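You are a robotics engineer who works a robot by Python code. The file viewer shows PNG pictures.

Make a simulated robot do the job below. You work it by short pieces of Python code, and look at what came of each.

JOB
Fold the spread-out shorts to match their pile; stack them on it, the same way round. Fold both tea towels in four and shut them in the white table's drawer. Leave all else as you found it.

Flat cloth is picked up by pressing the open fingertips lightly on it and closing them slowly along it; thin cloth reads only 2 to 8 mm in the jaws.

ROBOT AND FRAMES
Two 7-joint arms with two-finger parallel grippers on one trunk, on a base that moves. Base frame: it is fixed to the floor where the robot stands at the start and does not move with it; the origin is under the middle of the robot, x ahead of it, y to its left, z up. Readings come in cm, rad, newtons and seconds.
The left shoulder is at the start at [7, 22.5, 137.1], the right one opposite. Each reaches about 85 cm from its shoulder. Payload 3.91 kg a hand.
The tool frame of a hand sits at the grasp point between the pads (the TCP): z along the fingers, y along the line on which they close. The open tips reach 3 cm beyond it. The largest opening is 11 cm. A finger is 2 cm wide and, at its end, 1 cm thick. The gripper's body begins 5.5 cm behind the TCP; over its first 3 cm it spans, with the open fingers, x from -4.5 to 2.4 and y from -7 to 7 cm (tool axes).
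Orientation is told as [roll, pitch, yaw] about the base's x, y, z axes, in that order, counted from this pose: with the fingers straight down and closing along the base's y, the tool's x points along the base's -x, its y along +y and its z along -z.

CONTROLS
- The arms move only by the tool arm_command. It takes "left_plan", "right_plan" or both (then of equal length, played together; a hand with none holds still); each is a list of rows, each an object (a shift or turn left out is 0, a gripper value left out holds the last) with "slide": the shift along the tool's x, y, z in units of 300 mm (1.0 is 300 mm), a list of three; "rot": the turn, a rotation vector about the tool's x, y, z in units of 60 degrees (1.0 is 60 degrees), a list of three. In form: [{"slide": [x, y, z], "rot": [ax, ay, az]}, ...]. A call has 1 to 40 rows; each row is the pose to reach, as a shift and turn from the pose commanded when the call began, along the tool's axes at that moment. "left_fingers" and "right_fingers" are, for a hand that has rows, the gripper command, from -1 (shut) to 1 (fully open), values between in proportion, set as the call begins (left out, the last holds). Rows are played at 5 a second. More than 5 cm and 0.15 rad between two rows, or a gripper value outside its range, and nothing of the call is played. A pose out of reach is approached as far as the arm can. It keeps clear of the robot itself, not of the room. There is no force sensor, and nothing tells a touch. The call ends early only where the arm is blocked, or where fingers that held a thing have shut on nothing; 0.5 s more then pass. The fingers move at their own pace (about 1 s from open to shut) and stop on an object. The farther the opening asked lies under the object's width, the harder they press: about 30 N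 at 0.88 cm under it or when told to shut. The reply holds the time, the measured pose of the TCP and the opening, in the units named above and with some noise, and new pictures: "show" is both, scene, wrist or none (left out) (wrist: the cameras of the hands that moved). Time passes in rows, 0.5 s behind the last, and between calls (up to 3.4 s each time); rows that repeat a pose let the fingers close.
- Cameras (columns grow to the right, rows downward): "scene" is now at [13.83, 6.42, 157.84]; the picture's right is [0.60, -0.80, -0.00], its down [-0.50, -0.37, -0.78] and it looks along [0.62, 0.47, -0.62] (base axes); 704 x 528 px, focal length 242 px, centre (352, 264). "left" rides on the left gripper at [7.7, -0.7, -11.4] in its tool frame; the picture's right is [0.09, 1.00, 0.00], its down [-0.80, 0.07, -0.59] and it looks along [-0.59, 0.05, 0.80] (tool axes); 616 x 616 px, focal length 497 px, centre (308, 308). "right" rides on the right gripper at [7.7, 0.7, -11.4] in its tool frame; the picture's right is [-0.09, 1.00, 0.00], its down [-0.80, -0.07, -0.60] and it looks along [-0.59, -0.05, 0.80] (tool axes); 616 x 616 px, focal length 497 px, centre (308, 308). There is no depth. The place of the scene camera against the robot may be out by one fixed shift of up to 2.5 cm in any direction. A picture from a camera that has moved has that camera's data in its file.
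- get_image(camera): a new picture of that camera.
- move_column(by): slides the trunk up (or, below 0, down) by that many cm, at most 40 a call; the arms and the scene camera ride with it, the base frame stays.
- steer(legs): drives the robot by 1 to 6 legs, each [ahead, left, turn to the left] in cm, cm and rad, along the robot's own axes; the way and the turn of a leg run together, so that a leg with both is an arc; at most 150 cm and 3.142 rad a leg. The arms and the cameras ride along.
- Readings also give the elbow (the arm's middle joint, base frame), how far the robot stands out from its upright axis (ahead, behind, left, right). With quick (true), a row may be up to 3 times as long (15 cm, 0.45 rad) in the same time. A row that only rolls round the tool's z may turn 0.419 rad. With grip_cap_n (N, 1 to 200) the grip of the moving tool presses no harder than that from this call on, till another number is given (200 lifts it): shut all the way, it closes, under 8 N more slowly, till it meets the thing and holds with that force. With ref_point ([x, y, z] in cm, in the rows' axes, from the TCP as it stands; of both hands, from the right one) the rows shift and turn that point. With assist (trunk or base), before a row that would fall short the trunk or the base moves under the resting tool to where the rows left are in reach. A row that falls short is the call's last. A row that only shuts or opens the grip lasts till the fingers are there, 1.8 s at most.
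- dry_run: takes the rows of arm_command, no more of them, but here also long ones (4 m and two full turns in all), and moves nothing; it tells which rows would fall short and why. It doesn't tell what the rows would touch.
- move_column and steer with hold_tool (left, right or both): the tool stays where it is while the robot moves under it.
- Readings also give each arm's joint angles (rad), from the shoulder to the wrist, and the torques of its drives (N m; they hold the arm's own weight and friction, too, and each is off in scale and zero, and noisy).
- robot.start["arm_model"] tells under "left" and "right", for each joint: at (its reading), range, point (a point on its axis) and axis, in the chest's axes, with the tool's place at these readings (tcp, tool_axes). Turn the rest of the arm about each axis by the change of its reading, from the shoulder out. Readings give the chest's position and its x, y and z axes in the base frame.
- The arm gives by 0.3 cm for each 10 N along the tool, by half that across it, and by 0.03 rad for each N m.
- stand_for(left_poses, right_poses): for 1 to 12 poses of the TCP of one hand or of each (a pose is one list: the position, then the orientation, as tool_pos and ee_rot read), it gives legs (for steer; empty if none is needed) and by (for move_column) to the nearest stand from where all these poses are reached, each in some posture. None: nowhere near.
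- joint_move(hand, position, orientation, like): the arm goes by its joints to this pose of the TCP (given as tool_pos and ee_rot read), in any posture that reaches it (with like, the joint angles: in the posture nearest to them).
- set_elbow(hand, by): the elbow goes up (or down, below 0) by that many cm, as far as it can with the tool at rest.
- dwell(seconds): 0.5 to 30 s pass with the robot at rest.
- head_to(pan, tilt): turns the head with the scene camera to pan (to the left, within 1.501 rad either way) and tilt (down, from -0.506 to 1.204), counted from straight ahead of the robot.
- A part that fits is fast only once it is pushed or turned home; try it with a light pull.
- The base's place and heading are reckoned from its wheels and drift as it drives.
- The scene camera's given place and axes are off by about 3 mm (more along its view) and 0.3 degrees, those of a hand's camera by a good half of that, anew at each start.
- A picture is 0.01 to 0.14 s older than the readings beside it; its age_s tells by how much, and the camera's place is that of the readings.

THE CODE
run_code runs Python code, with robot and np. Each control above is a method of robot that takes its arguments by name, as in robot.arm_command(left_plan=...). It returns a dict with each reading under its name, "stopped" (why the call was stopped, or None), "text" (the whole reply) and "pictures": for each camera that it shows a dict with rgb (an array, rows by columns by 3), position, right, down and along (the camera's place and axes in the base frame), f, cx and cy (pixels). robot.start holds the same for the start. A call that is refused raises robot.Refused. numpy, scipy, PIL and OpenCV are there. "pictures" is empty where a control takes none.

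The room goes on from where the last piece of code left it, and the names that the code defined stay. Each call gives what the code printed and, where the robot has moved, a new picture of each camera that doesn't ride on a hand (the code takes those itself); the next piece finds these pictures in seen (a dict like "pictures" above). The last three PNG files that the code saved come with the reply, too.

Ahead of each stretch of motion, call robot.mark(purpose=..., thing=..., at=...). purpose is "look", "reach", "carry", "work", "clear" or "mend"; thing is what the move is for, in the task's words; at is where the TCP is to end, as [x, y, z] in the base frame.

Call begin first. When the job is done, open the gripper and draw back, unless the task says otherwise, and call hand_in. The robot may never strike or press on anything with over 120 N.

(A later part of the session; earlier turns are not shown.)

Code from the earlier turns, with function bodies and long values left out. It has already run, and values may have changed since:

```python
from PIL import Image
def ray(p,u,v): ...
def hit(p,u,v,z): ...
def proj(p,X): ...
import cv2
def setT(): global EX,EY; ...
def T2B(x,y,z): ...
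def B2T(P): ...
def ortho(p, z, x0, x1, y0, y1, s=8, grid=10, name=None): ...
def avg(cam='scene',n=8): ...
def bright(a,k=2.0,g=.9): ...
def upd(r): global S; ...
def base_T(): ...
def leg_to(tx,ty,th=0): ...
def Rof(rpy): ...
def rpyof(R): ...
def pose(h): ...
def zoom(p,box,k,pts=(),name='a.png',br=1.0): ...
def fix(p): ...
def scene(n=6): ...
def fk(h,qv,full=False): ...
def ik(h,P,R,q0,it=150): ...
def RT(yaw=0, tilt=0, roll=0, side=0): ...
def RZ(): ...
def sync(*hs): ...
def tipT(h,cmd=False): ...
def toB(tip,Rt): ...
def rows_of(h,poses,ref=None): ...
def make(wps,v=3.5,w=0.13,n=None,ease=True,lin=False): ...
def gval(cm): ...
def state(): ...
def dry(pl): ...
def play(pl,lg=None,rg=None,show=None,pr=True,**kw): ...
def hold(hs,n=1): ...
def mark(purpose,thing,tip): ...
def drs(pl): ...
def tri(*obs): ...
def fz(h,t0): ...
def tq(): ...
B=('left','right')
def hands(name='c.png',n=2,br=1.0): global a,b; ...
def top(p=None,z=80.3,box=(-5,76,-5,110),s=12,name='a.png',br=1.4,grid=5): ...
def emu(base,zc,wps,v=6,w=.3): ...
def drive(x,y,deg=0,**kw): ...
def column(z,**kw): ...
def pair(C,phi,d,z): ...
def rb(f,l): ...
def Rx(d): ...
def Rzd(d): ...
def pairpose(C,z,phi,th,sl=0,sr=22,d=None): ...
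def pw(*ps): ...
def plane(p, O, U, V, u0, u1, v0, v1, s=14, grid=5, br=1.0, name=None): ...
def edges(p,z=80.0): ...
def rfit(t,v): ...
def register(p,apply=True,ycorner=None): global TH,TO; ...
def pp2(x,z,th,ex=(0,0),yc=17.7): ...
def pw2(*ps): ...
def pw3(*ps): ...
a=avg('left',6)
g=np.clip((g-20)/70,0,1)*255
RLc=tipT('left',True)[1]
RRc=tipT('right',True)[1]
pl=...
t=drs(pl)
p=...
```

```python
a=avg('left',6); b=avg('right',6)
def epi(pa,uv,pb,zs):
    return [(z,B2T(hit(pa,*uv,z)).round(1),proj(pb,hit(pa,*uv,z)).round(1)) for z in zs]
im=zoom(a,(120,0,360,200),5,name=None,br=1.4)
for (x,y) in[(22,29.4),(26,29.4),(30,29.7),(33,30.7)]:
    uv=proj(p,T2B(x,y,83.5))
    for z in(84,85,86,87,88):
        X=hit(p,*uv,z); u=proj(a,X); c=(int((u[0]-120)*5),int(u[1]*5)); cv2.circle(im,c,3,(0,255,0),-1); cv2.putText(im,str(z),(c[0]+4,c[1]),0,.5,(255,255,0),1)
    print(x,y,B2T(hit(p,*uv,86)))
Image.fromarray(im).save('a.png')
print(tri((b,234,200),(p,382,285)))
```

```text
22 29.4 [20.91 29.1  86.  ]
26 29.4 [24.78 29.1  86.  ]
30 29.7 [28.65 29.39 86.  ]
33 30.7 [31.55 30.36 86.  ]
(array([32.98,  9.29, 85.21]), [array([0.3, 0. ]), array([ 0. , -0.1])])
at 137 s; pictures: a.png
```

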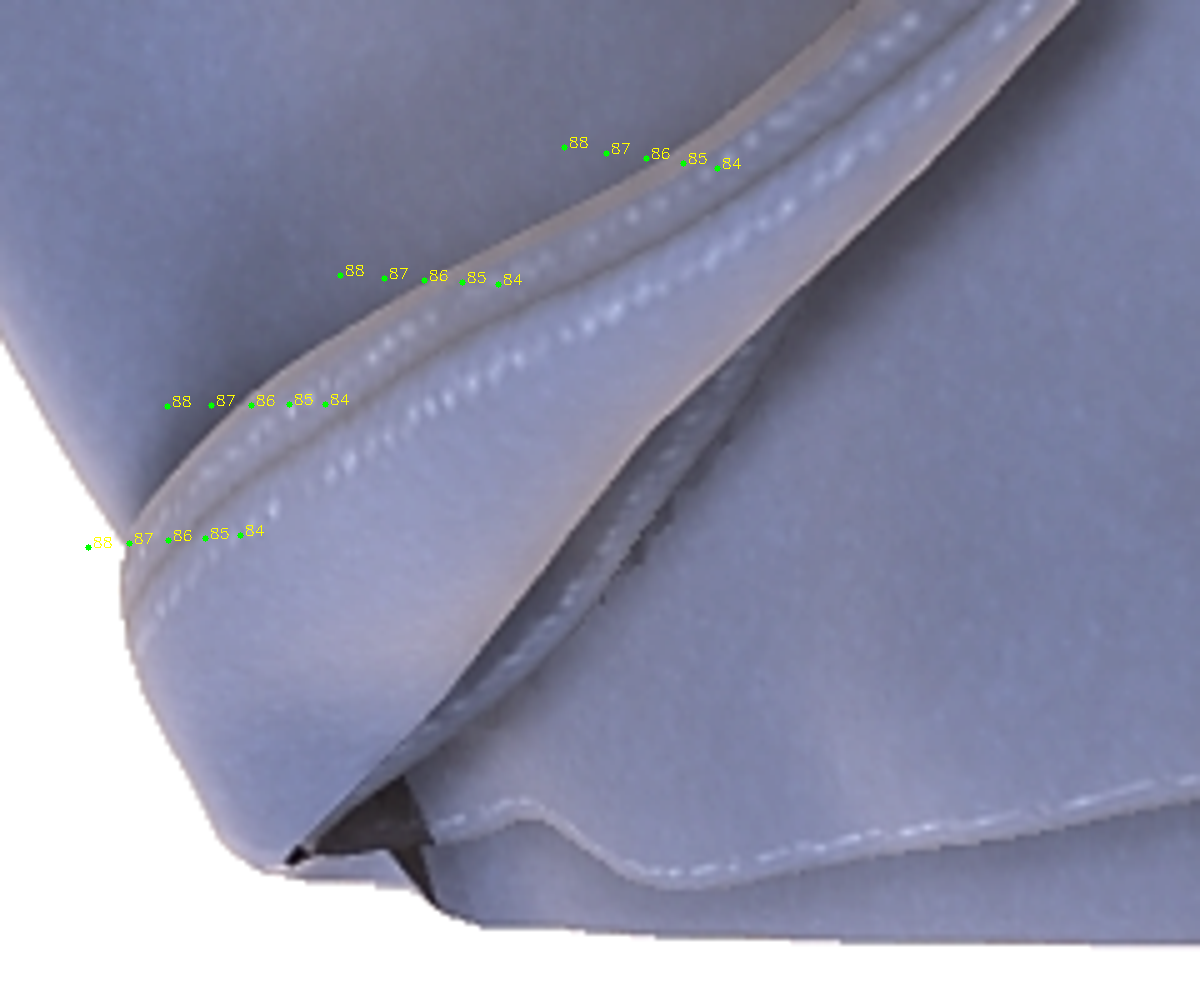

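```python
Rs=RT(0,15,80,25)
pl=make({'right':[((22,14,92),RT(0,25,75,15)),((28.8,24.5,86.6),Rs),((29,26.8,85.5),Rs)],'left':[((10,42,98),None),((9,46,99),None),((9,47,99),None)]},v=3); t=drs(pl); print(t)
if t.startswith('every'):
    mark('mend','turned-up seam of the shorts',(29,37,86.5))
    play(pl,rg=0,lg=5); hands('b.png',br=1.3)
    pl=make({'right':[((29.2,31,85.6),Rs),((29.2,35,85.6),Rs),((29,38,86.5),Rs)]},v=1.3); t=drs(pl); print(t)
```

```text
every row is in reach
left tip [ 8.96 47.05 98.88] err [-0.04  0.05 -0.12] z [ 0.55 -0.15 -0.82] y [-0.7   0.45 -0.55] gap 4.96 q [-0.33  1.52 -0.77  2.29  0.14 -0.59  2.53] tq [ 4.3   9.35  4.4   4.56  0.94  0.28 -0.08]
right tip [28.97 26.8  85.54] err [-0.03  0.    0.04] z [ 0.23  0.42 -0.88] y [-0.97  0.15 -0.18] gap 0.0 q [ 0.85  0.17 -1.48  0.9  -0.6  -0.23  0.51] tq [ 9.68 -1.9   5.68  3.5   0.58  0.28  0.02]
base [-24.74  20.49   0.  ] chest z 143.96 t 141.2
every row is in reach
at 141 s; pictures: scene, b.png
```

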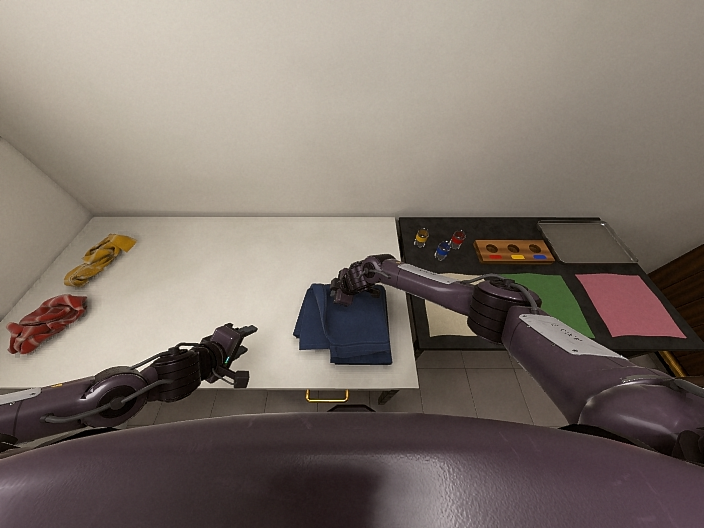

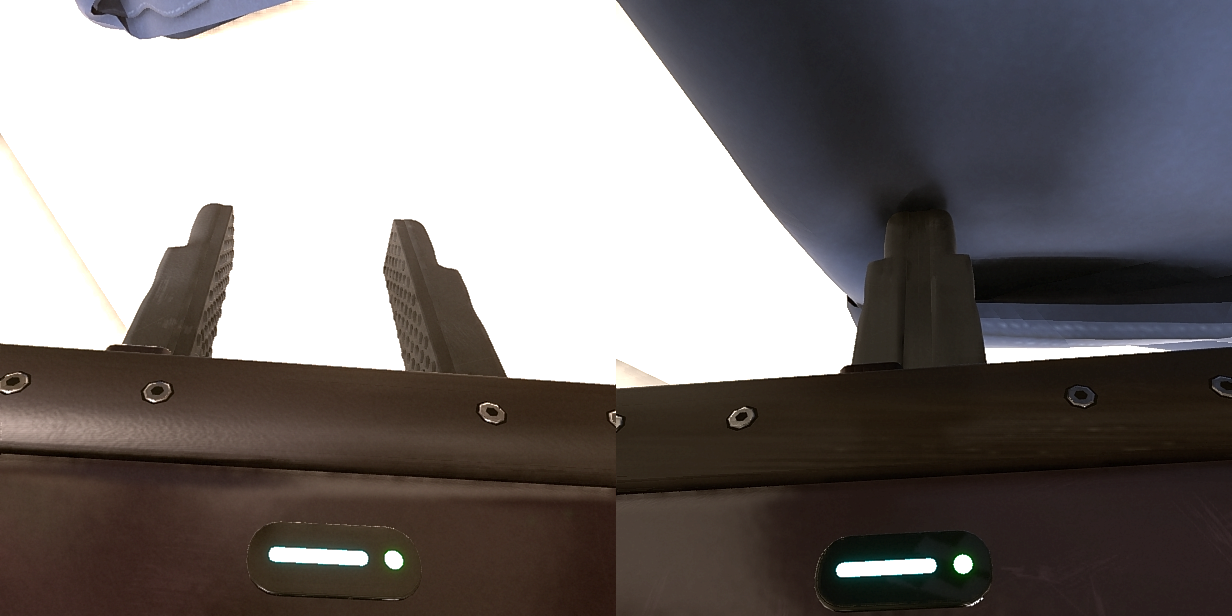

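```python
pl=make({'right':[((29.2,30,85.4),Rs),((29.2,34.5,85.6),Rs)]},v=1.3)
play(pl); hands('b.png',br=1.3)
p=scene(12); q=dict(p); q['rgb']=bright(q['rgb'],2.4); _=ortho(q,83.5,-2,50,-3,46,s=20,grid=5,name='a.png')
```

```text
left tip [ 8.96 47.03 98.89] err [-0.04  0.03 -0.11] z [ 0.55 -0.15 -0.82] y [-0.7   0.45 -0.55] gap 4.96 q [-0.33  1.52 -0.77  2.29  0.14 -0.59  2.53] tq [ 4.1   9.02  4.53  4.37  0.93  0.35 -0.08]
right tip [29.16 34.51 85.64] err [-0.04  0.01  0.04] z [ 0.23  0.42 -0.88] y [-0.97  0.15 -0.18] gap 0.0 q [ 0.86 -0.1  -1.48  0.61 -0.59 -0.22  0.49] tq [ 9.85 -4.75  4.45  4.59  0.72  0.41  0.06]
base [-24.73  20.49   0.  ] chest z 143.96 t 143.2
at 143 s; pictures: scene, b.png, a.png
```

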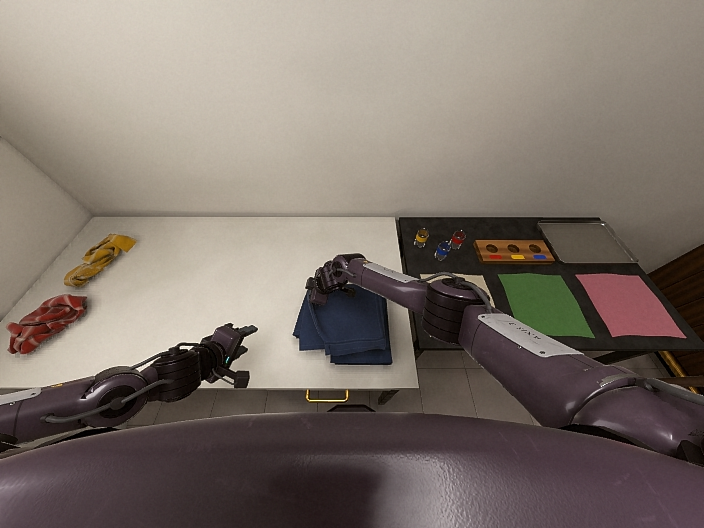

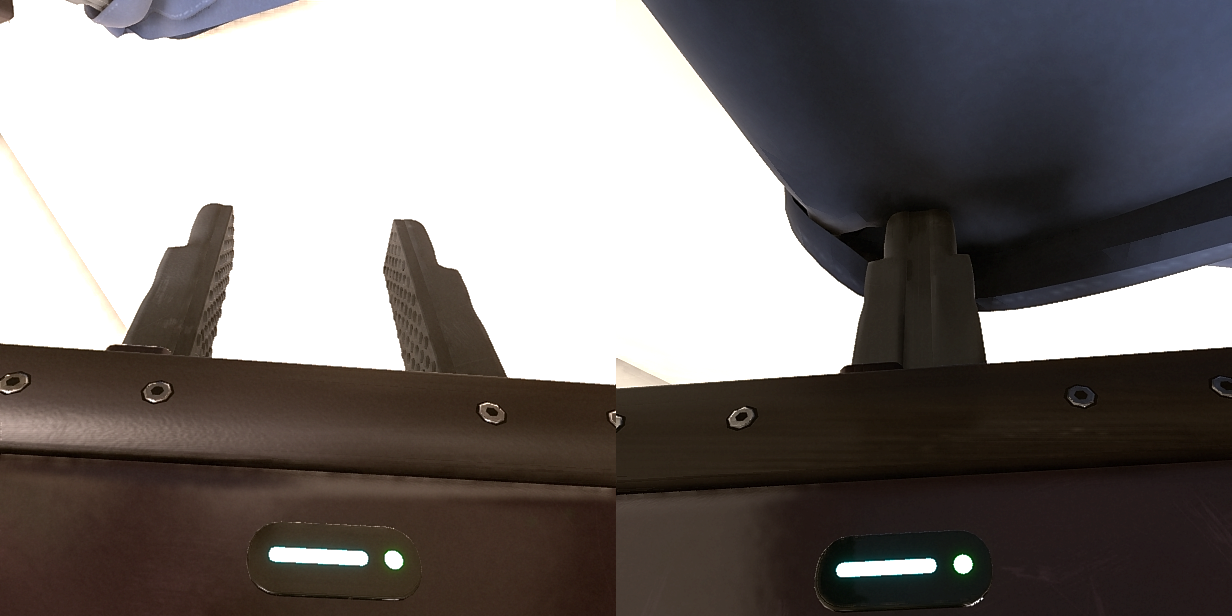

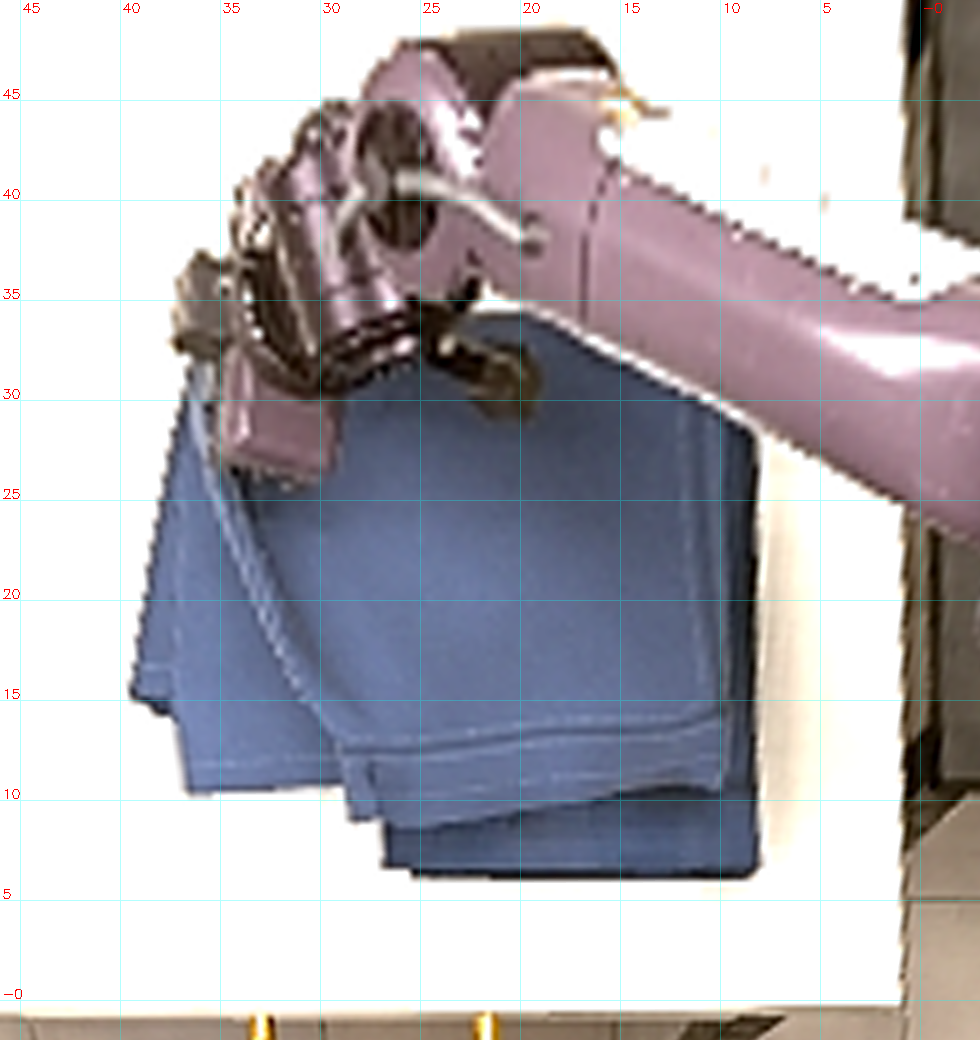

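```python
R2=RT(0,18,80,33)
pl=make({'right':[((29.5,35.2,87.0),RT(0,16,80,28)),((29.5,37.5,87.3),R2),((29.5,40,86.6),R2)]},v=1.2); t=drs(pl); print(t)
if t.startswith('every'):
    play(pl); hands('b.png',br=1.3)
    p=scene(12); q=dict(p); q['rgb']=bright(q['rgb'],2.4); _=ortho(q,83.5,-2,50,-3,46,s=20,grid=5,name='a.png')
```

```text
every row is in reach
left tip [ 8.97 47.01 98.89] err [-0.03  0.01 -0.11] z [ 0.55 -0.15 -0.82] y [-0.7   0.45 -0.55] gap 4.96 q [-0.33  1.52 -0.77  2.29  0.14 -0.59  2.53] tq [ 3.98 10.03  4.58  4.6   1.05  0.43 -0.06]
right tip [29.45 40.01 86.6 ] err [-0.05  0.01 -0.  ] z [ 0.26  0.55 -0.8 ] y [-0.97  0.14 -0.22] gap 0.0 q [ 0.85 -0.23 -1.52  0.45 -0.46 -0.05  0.46] tq [ 9.4  -5.68  3.49  3.95  0.91  0.49  0.03]
base [-24.74  20.49   0.  ] chest z 144.0 t 145.3
at 145 s; pictures: scene, b.png, a.png
```

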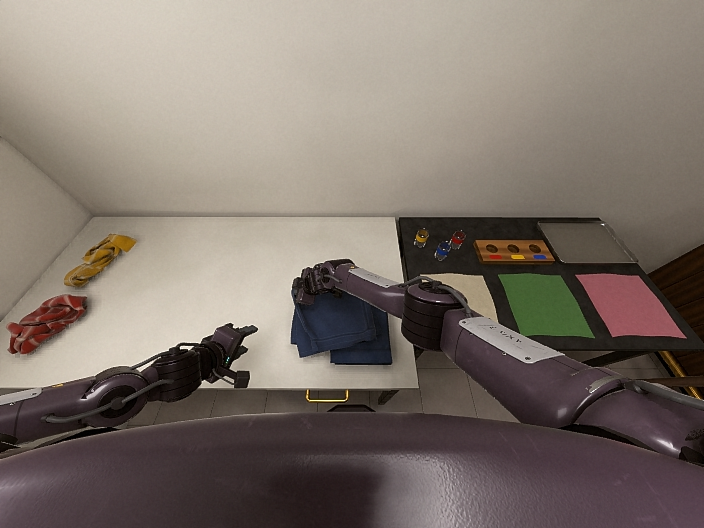

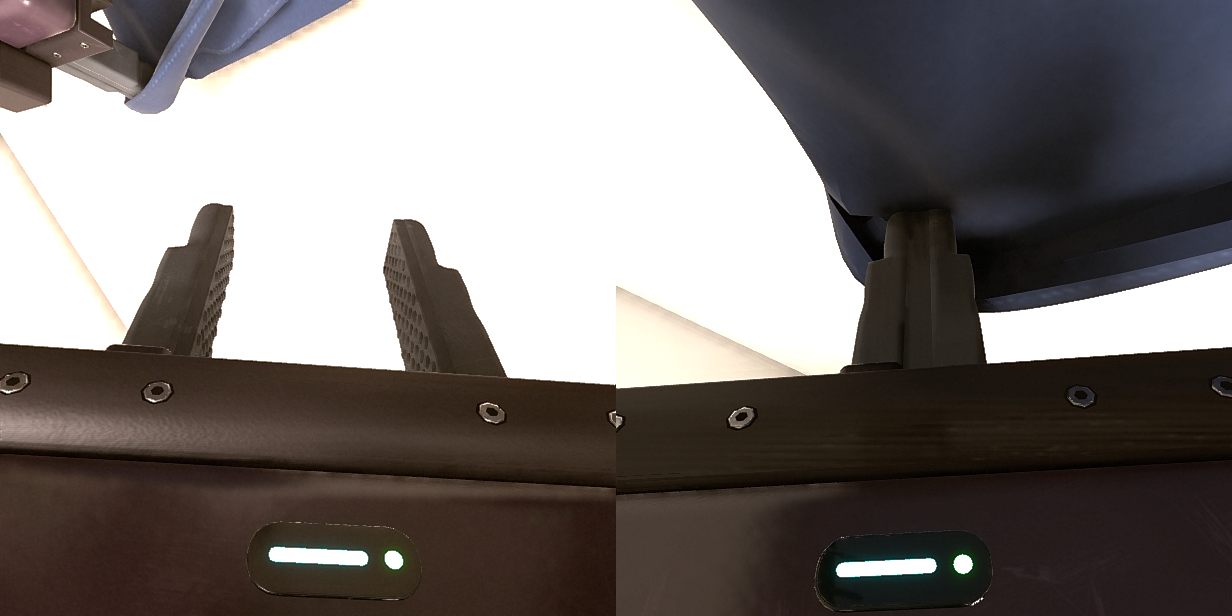

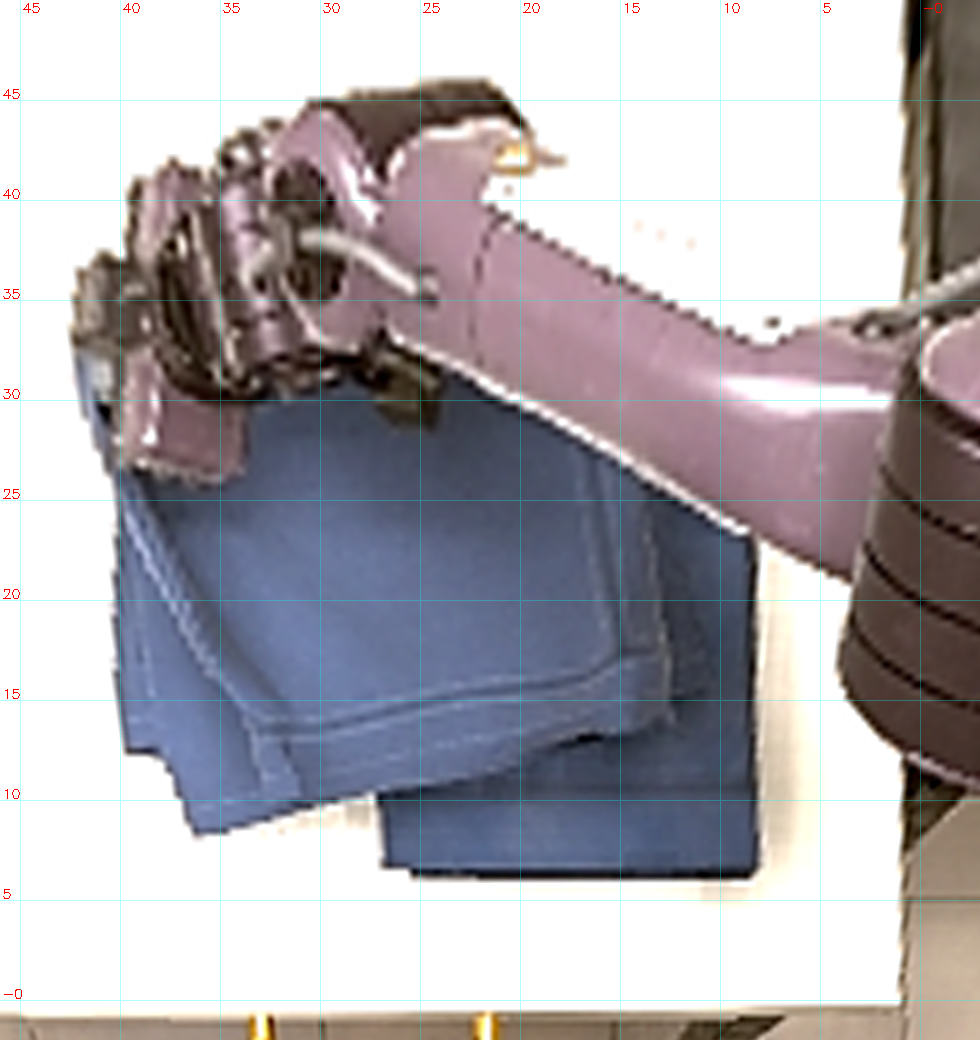

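```python
pl=make({'right':[((28.8,37.5,89.5),R2),((27,20,96),RT(0,18,60,15)),((26,6,97),RT(0,18,40,5))]},v=2.5); t=drs(pl); print(t)
if t.startswith('every'):
    play(pl); hands('b.png',br=1.3)
    p=scene(12); q=dict(p); q['rgb']=bright(q['rgb'],2.4); _=ortho(q,83.5,-2,50,-3,48,s=20,grid=5,name='a.png')
```

```text
every row is in reach
left tip [ 8.95 47.   98.89] err [-0.05  0.   -0.11] z [ 0.55 -0.15 -0.82] y [-0.7   0.45 -0.55] gap 4.96 q [-0.33  1.52 -0.77  2.29  0.14 -0.59  2.54] tq [ 4.28  9.65  4.59  4.63  0.97  0.34 -0.09]
right tip [25.91  6.   97.07] err [-0.09  0.    0.07] z [ 0.3   0.09 -0.95] y [-0.64  0.76 -0.13] gap 0.0 q [ 0.78  0.73 -1.14  1.66 -1.08 -0.69  1.4 ] tq [ 7.73  2.    6.93  3.77  0.55 -0.17  0.02]
base [-24.74  20.49   0.  ] chest z 143.97 t 149.9
at 150 s; pictures: scene, b.png, a.png
```

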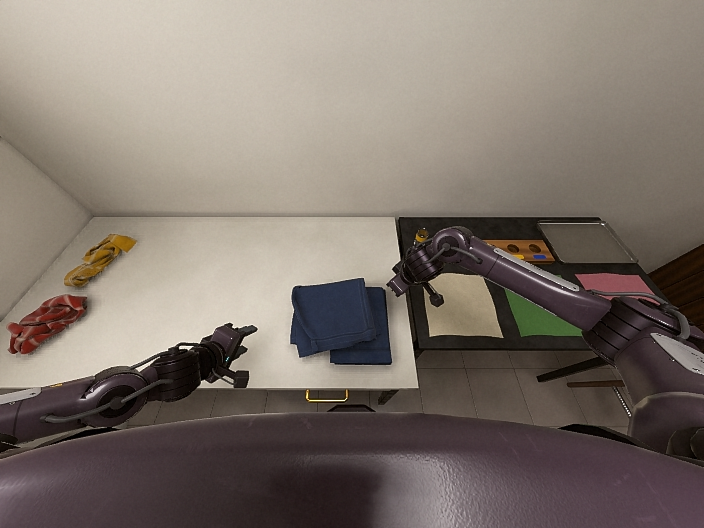

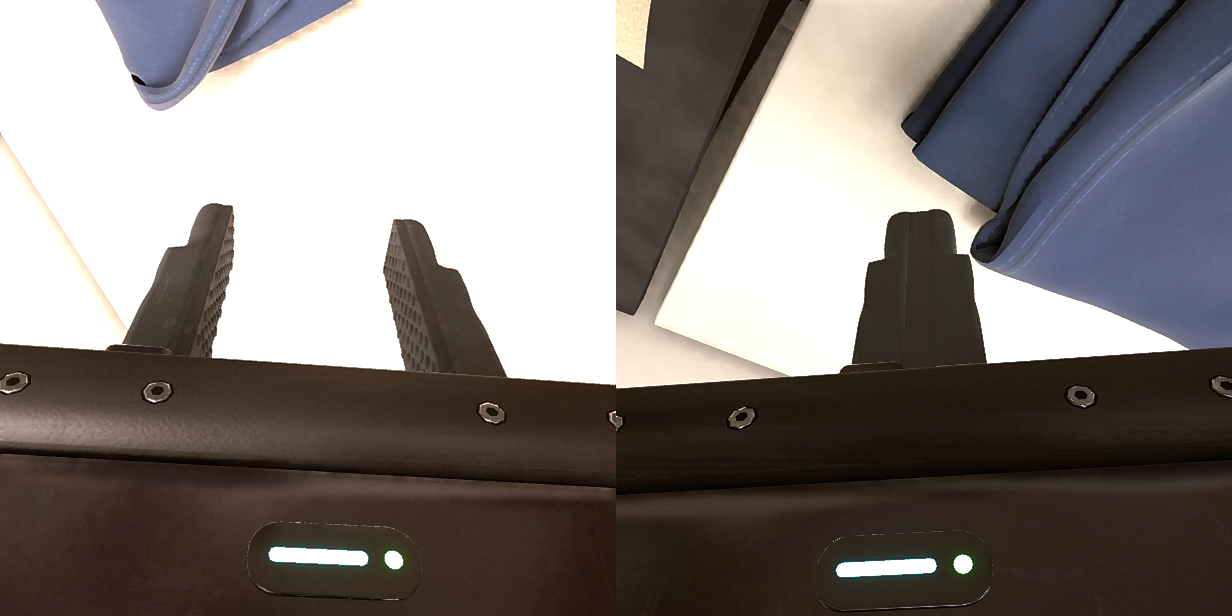

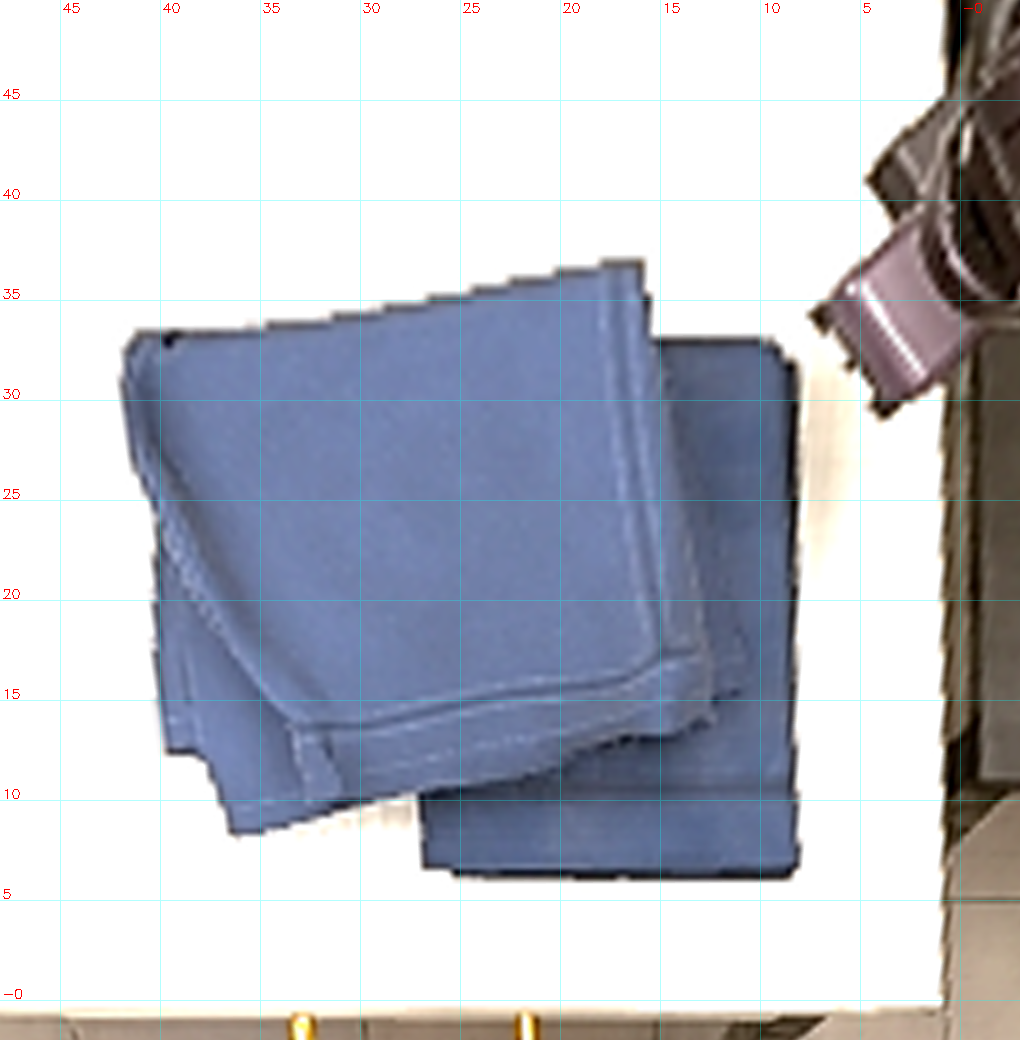

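```python
Ra=RT(9,8)
pl=make({'right':[((28.5,19,92),RT(12,14,8)),((29.8,25,87),Ra),((29.8,25,85.0),Ra)]},v=2.5); t=drs(pl); print(t)
if t.startswith('every'):
    mark('mend','shorts, back square on the pile',(28.4,18.7,84))
    play(pl,rg=9.5); T0=tq()
    play(make({'right':[((29.8,25,84.15),Ra)]},v=.5)); print(fz('right',T0['right'])); hands('b.png',br=1.4)
```

```text
every row is in reach
left tip [ 8.96 47.05 98.88] err [-0.04  0.05 -0.12] z [ 0.55 -0.15 -0.82] y [-0.7   0.45 -0.55] gap 4.96 q [-0.33  1.52 -0.77  2.29  0.14 -0.59  2.53] tq [ 4.06  9.83  4.78  4.73  0.98  0.34 -0.06]
right tip [29.79 25.04 85.04] err [-0.01  0.04  0.04] z [ 0.14  0.02 -0.99] y [-0.16  0.99  0.  ] gap 9.48 q [ 0.85 -0.19 -1.12  0.42 -0.8  -0.72  1.49] tq [ 9.63 -3.75  2.42  4.98  0.15 -0.02  0.05]
base [-24.74  20.49   0.  ] chest z 143.98 t 153.3
left tip [ 8.93 47.04 98.88] err [-0.07  0.04 -0.12] z [ 0.55 -0.15 -0.82] y [-0.7   0.45 -0.55] gap 4.96 q [-0.33  1.52 -0.77  2.29  0.14 -0.59  2.53] tq [ 4.39  9.06  4.62  4.4   0.89  0.29 -0.05]
right tip [29.78 25.01 84.3 ] err [-0.02  0.01  0.15] z [ 0.14  0.02 -0.99] y [-0.16  0.99  0.  ] gap 9.48 q [ 0.86 -0.22 -1.11  0.35 -0.76 -0.7   1.45] tq [ 8.91 -3.55  2.15  3.51  0.1  -0.09 -0.01]
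base [-24.73  20.49   0.  ] chest z 143.98 t 154.4
3.8499707776143954
at 154 s; pictures: scene, b.png
```

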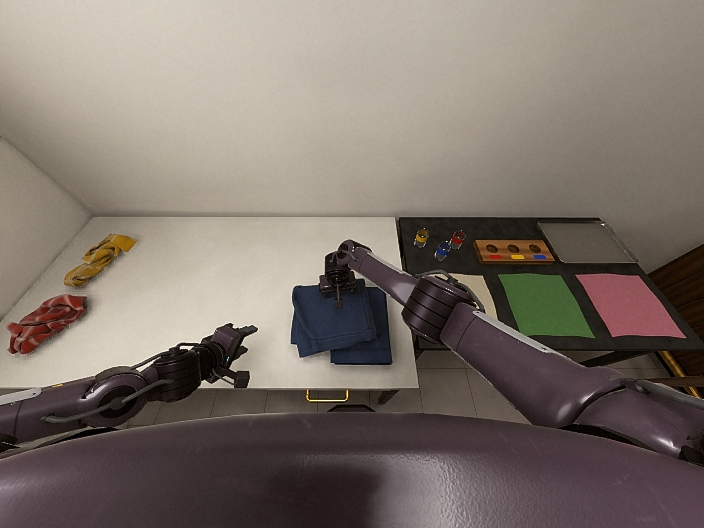

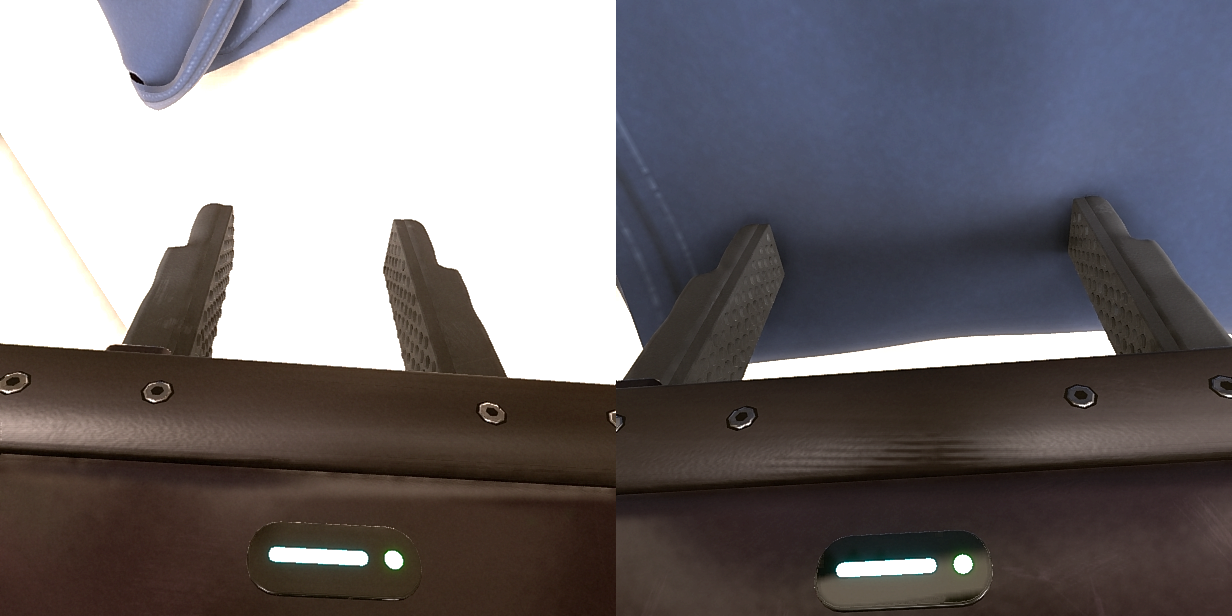

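```python
play(make({'right':[((29.1,21.8,84.2),RT(4.7,8))]},v=.8)); print(fz('right',T0['right']))
p=scene(12); q=dict(p); q['rgb']=bright(q['rgb'],2.4); _=ortho(q,83.5,-2,50,-3,48,s=20,grid=5,name='a.png')
```

```text
left tip [ 8.95 47.07 98.88] err [-0.05  0.07 -0.12] z [ 0.55 -0.15 -0.82] y [-0.7   0.45 -0.55] gap 4.96 q [-0.33  1.52 -0.77  2.29  0.14 -0.59  2.53] tq [ 4.17  9.6   4.6   4.39  0.95  0.31 -0.05]
right tip [28.97 21.84 84.41] err [-0.13  0.04  0.21] z [ 0.14  0.01 -0.99] y [-0.08  1.   -0.  ] gap 9.48 q [ 0.8  -0.05 -1.12  0.61 -0.83 -0.77  1.61] tq [ 8.82 -1.78  3.18  4.26  0.   -0.44  0.06]
base [-24.74  20.49   0.  ] chest z 143.98 t 155.7
2.489285905869398
at 156 s; pictures: scene, a.png
```

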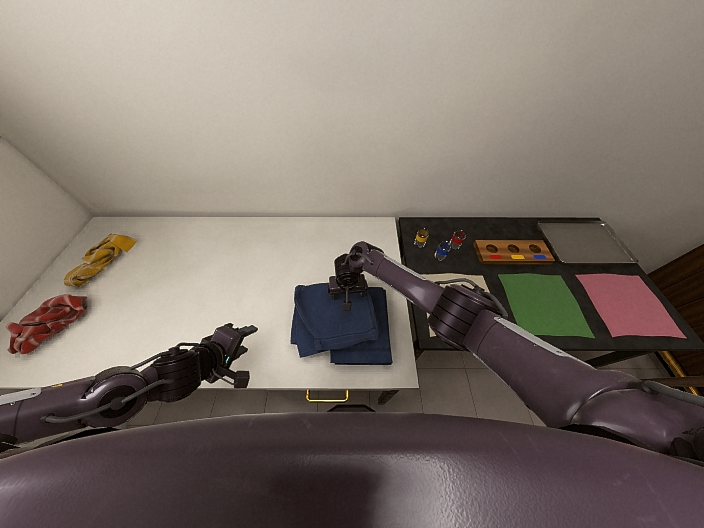

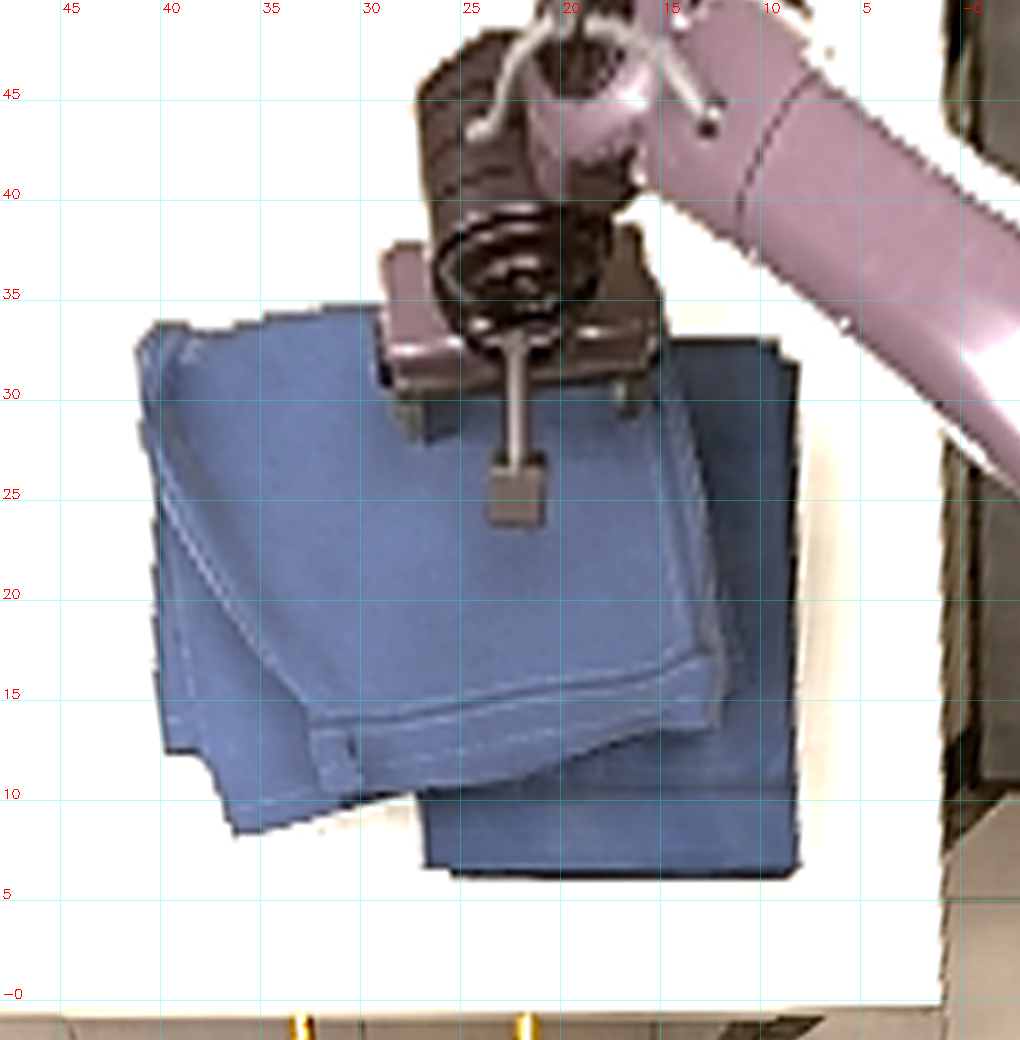

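```python
Rg=RT(0,5,0,48)
pl=make({'right':[((29,21,89),RT(4,8,0,5)),((33,12,98),RT(0,10,0,30)),((35.2,11,102),Rg)],'left':[((9,47,101),None),((11,48,106),None),((12,49,109),None)]},v=3); t=drs(pl); print(t)
print(emu((base_T()[0],base_T()[1],0),130,{'right':[((29,21,75),RT(4,8,0,5)),((35.2,11,88),Rg),((35.2,19.2,83.5),Rg),((32.4,12,85),Rg),((32,4,90),Rg)]}))
if t.startswith('every'):
    mark('mend','fold corner of the shorts',(35.2,19,83.5))
    play(pl,rg=6); column(130); state(); hands('b.png',br=1.4)
    p=scene(12); q=dict(p); q['rgb']=bright(q['rgb'],2.4); _=ortho(q,83.5,-2,50,-3,48,s=20,grid=5,name='a.png')
```

```text
every row is in reach
every row is in reach
left tip [ 11.95  49.   108.86] err [-0.05 -0.   -0.14] z [ 0.55 -0.15 -0.82] y [-0.7   0.45 -0.55] gap 4.96 q [-0.13  1.95 -0.68  2.48 -0.09 -0.48  3.01] tq [ 5.22  9.93  5.23  1.95  1.09  0.06 -0.05]
right tip [ 35.13  11.   102.02] err [-0.07 -0.    0.02] z [ 0.06  0.74 -0.67] y [-0.07  0.67  0.74] gap 5.98 q [ 0.89  0.38 -0.65  0.71 -1.36  0.    1.45] tq [10.84  2.1   4.67  5.35  0.01  0.59  0.08]
base [-24.74  20.49   0.  ] chest z 144.0 t 160.9
left tip [11.92 49.   94.88] err [0. 0. 0.] z [ 0.55 -0.15 -0.82] y [-0.7   0.45 -0.55] gap 4.96 q [-0.13  1.95 -0.68  2.47 -0.09 -0.48  3.01] tq [ 5.1   9.85  5.47  1.78  1.08 -0.09 -0.11]
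right tip [35.11 10.98 88.09] err [0. 0. 0.] z [ 0.06  0.74 -0.67] y [-0.07  0.67  0.74] gap 5.98 q [ 0.9   0.4  -0.7   0.72 -1.34  0.04  1.47] tq [11.53  1.58  4.37  4.89  0.08  0.74  0.01]
base [-24.73  20.49   0.  ] chest z 130.03 t 163.2
at 163 s; pictures: scene, b.png, a.png
```

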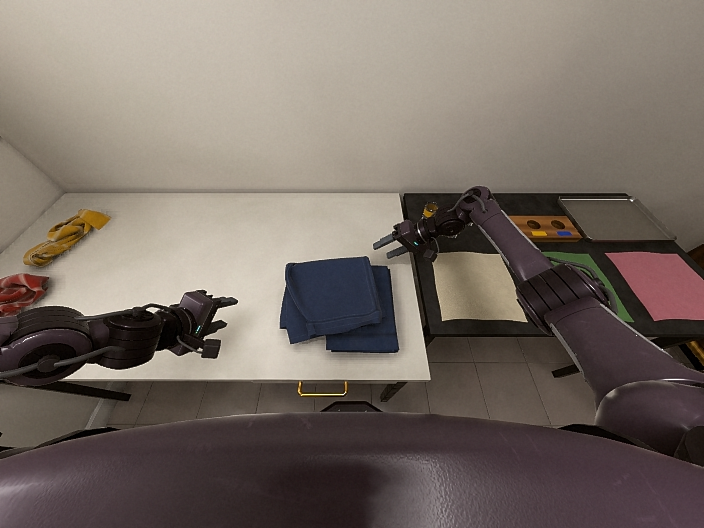

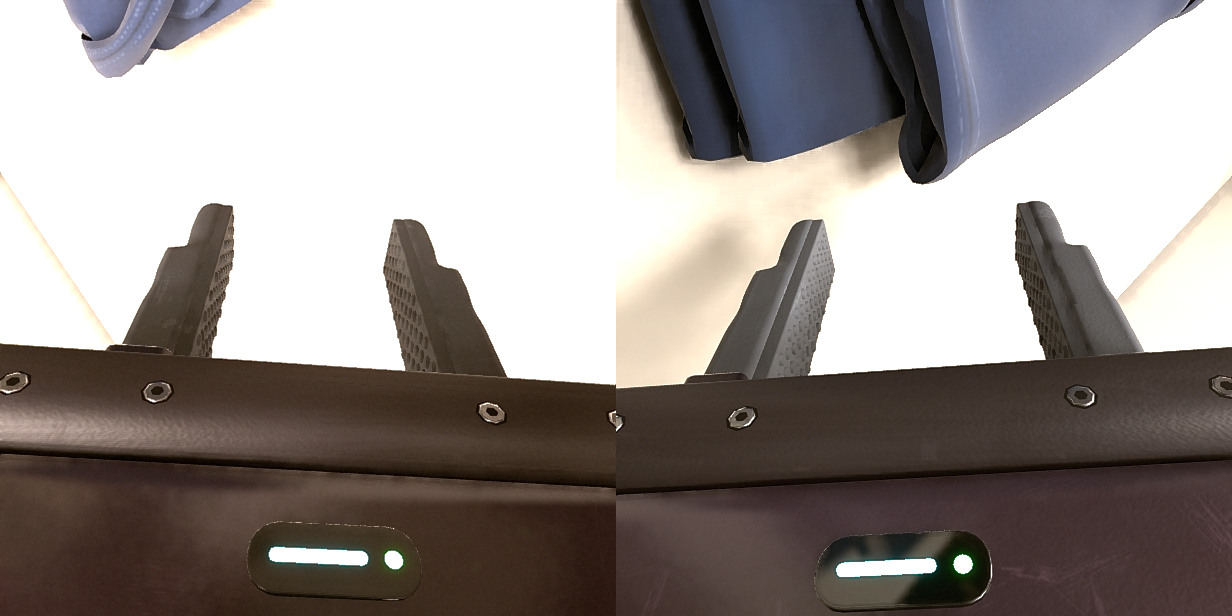

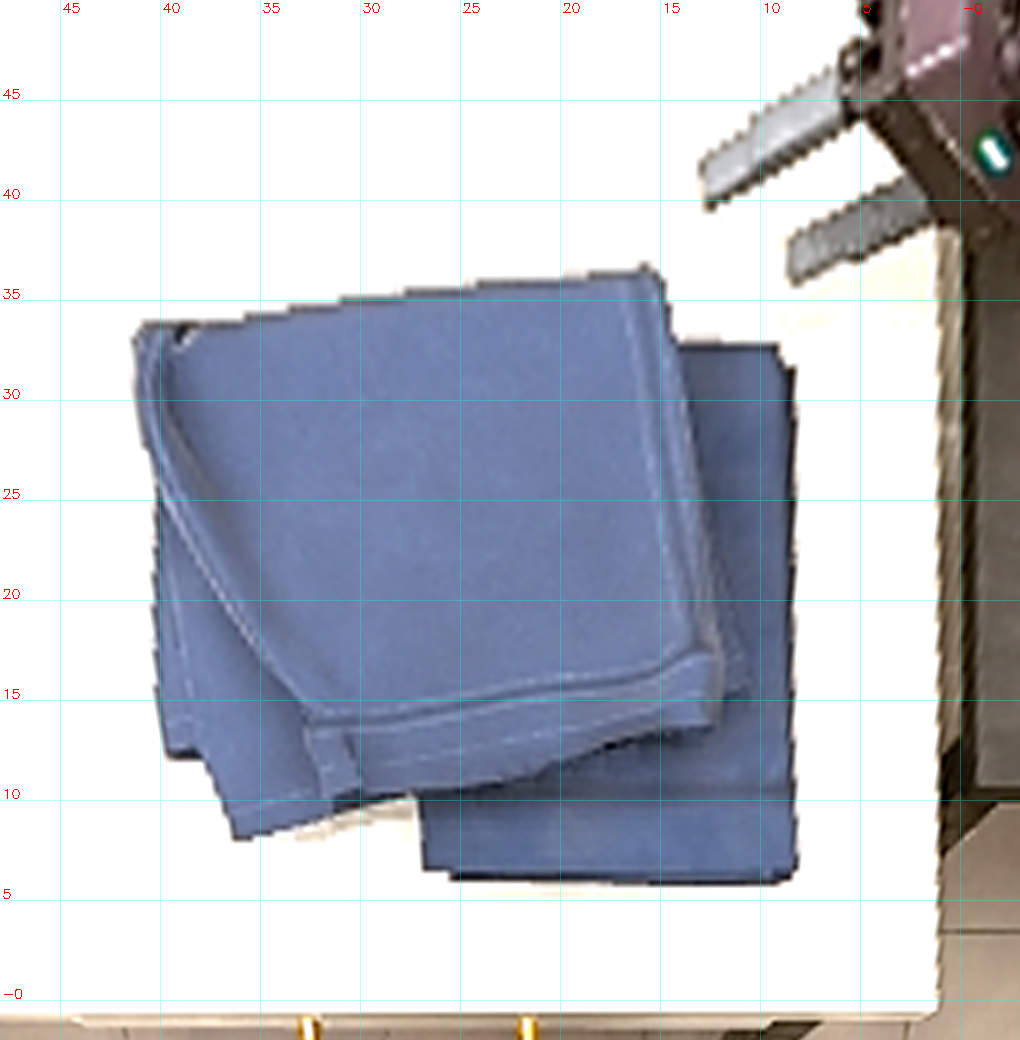

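```python
print(tri((b,312,182),(p,*proj(p,T2B(36.5,15.6,83.5)))))
for z in(82,82.5,83,83.5): print(z,B2T(hit(b,150,162,z)),B2T(hit(b,280,119,z)),B2T(hit(b,286,150,z)),B2T(hit(b,305,183,z)),B2T(hit(p,*proj(p,T2B(32.8,12,83.5)),z)))
```

```text
(array([36.17, 15.64, 84.02]), [array([-0.5, -0.9]), array([-0. , -0.1])])
82 [33.74  9.37 82.  ] [34.01 15.92 82.  ] [35.47 16.19 82.  ] [37.53 17.4  82.  ] [33.85 11.81 82.  ]
82.5 [33.51  9.09 82.5 ] [33.77 15.43 82.5 ] [35.18 15.69 82.5 ] [37.18 16.86 82.5 ] [33.5  11.87 82.5 ]
83 [33.27  8.81 83.  ] [33.53 14.93 83.  ] [34.89 15.19 83.  ] [36.82 16.32 83.  ] [33.15 11.94 83.  ]
83.5 [33.04  8.53 83.5 ] [33.29 14.44 83.5 ] [34.61 14.69 83.5 ] [36.47 15.78 83.5 ] [32.8 12.  83.5]
at 163 s; pictures: none, as the robot has not moved
```

```python
pl=make({'right':[((35.2,14.5,84.3),Rg),((35.2,18.5,83.55),Rg)]},v=1.6); t=drs(pl); print(t)
if t.startswith('every'):
    play(pl); hands('b.png',br=1.4)
    play(make({'right':[((35.2,18.3,83.9),Rg)]},n=4,ease=False),rg=0,grip_cap_n=10); hands('c.png',br=1.4)
```

```text
every row is in reach
left tip [11.97 49.04 94.83] err [ 0.05  0.05 -0.05] z [ 0.55 -0.15 -0.82] y [-0.7   0.45 -0.55] gap 4.96 q [-0.13  1.95 -0.68  2.47 -0.09 -0.48  3.01] tq [ 5.14  9.92  5.05  1.99  1.03  0.03 -0.06]
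right tip [35.23 18.52 83.54] err [ 0.03  0.02 -0.01] z [ 0.05  0.74 -0.67] y [-0.06  0.67  0.74] gap 5.98 q [ 0.94  0.21 -0.83  0.51 -1.19  0.1   1.44] tq [11.64  0.7   3.99  5.13 -0.14  0.65  0.06]
base [-24.74  20.49   0.  ] chest z 129.99 t 165.7
left tip [11.97 49.04 94.82] err [ 0.05  0.05 -0.06] z [ 0.55 -0.15 -0.82] y [-0.7   0.45 -0.55] gap 4.96 q [-0.13  1.95 -0.68  2.47 -0.09 -0.48  3.01] tq [ 5.39  9.96  4.9   2.14  1.07 -0.02 -0.09]
right tip [35.21 18.29 83.86] err [ 0.01 -0.01 -0.04] z [ 0.05  0.74 -0.67] y [-0.06  0.67  0.74] gap 4.48 q [ 0.92  0.23 -0.82  0.55 -1.19  0.09  1.45] tq [11.68  0.02  3.61  4.96 -0.14  0.77  0.  ]
base [-24.73  20.49   0.  ] chest z 129.99 t 167.2
at 167 s; pictures: scene, b.png, c.png
```

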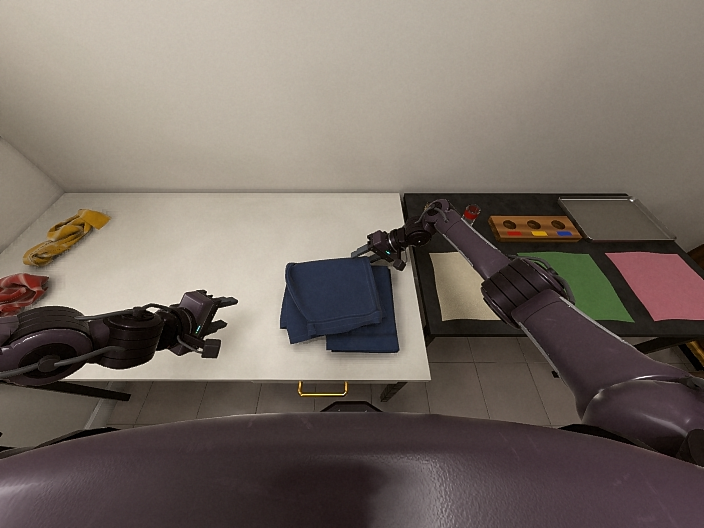

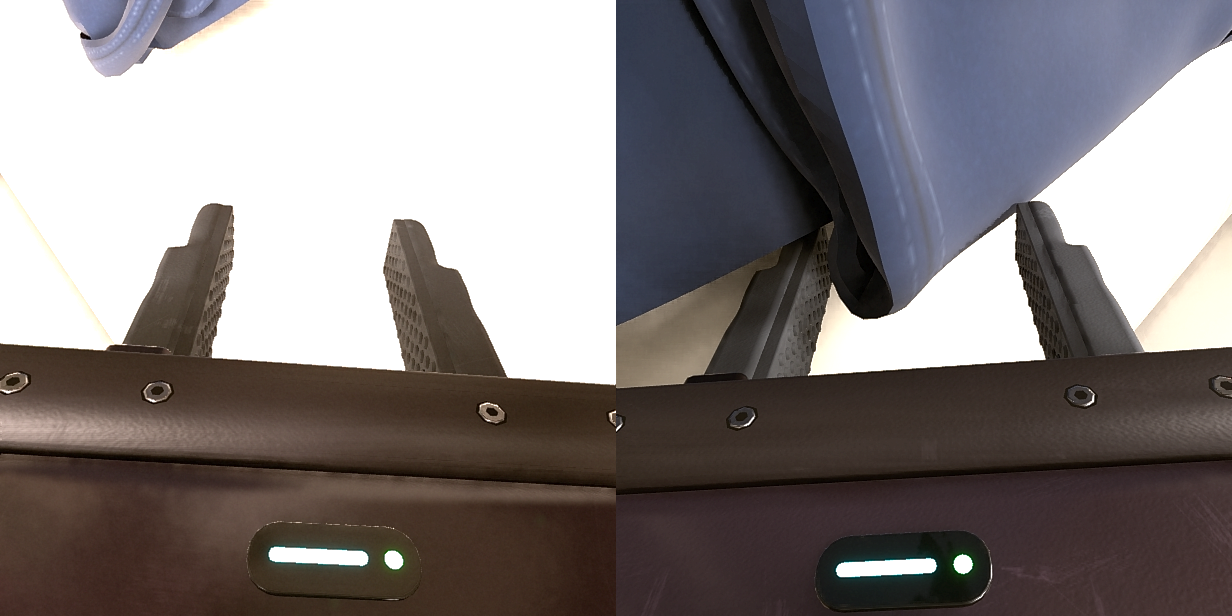

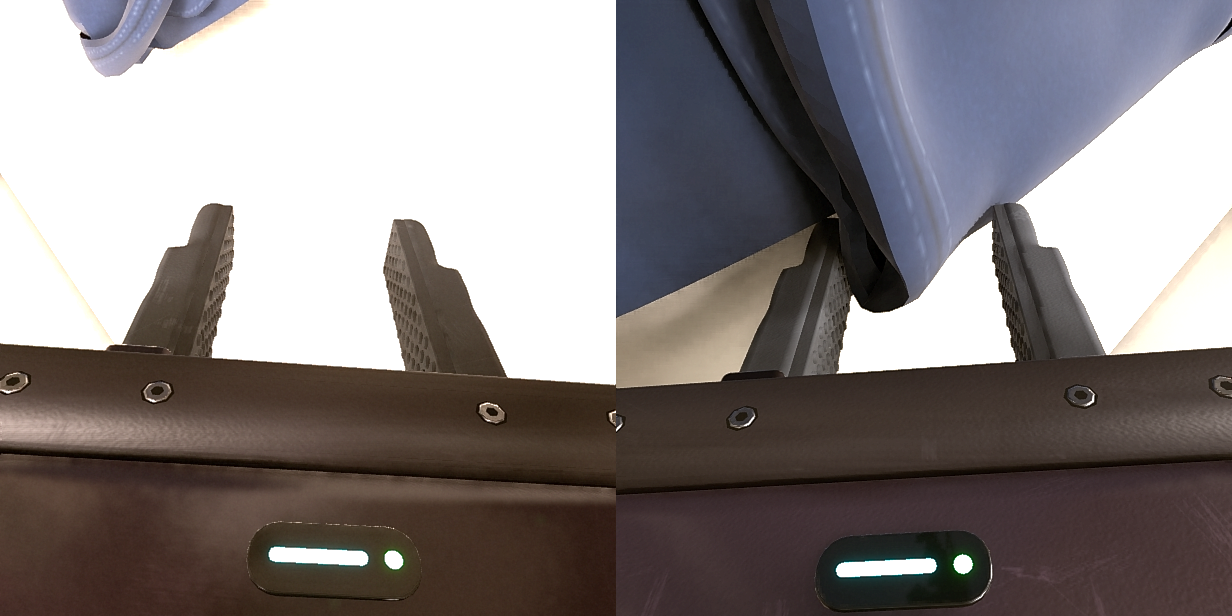

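```python
play(hold(['right'],1),rg=0,grip_cap_n=15); hands('c.png',br=1.4)
p=scene(12); q=dict(p); q['rgb']=bright(q['rgb'],2.4); _=ortho(q,83.5,-2,50,-3,48,s=20,grid=5,name='a.png')
```

```text
left tip [11.97 49.05 94.82] err [ 0.05  0.05 -0.06] z [ 0.55 -0.15 -0.82] y [-0.7   0.45 -0.55] gap 4.96 q [-0.13  1.95 -0.68  2.47 -0.09 -0.48  3.01] tq [ 5.4   9.88  4.96  1.64  1.05  0.08 -0.08]
right tip [35.24 18.39 83.91] err [0.04 0.09 0.01] z [ 0.06  0.74 -0.67] y [-0.07  0.67  0.74] gap 2.26 q [ 0.92  0.23 -0.81  0.56 -1.19  0.08  1.45] tq [11.24  0.68  4.03  5.02  0.05  0.54  0.08]
base [-24.74  20.49   0.  ] chest z 129.99 t 168.2
at 168 s; pictures: scene, c.png, a.png
```

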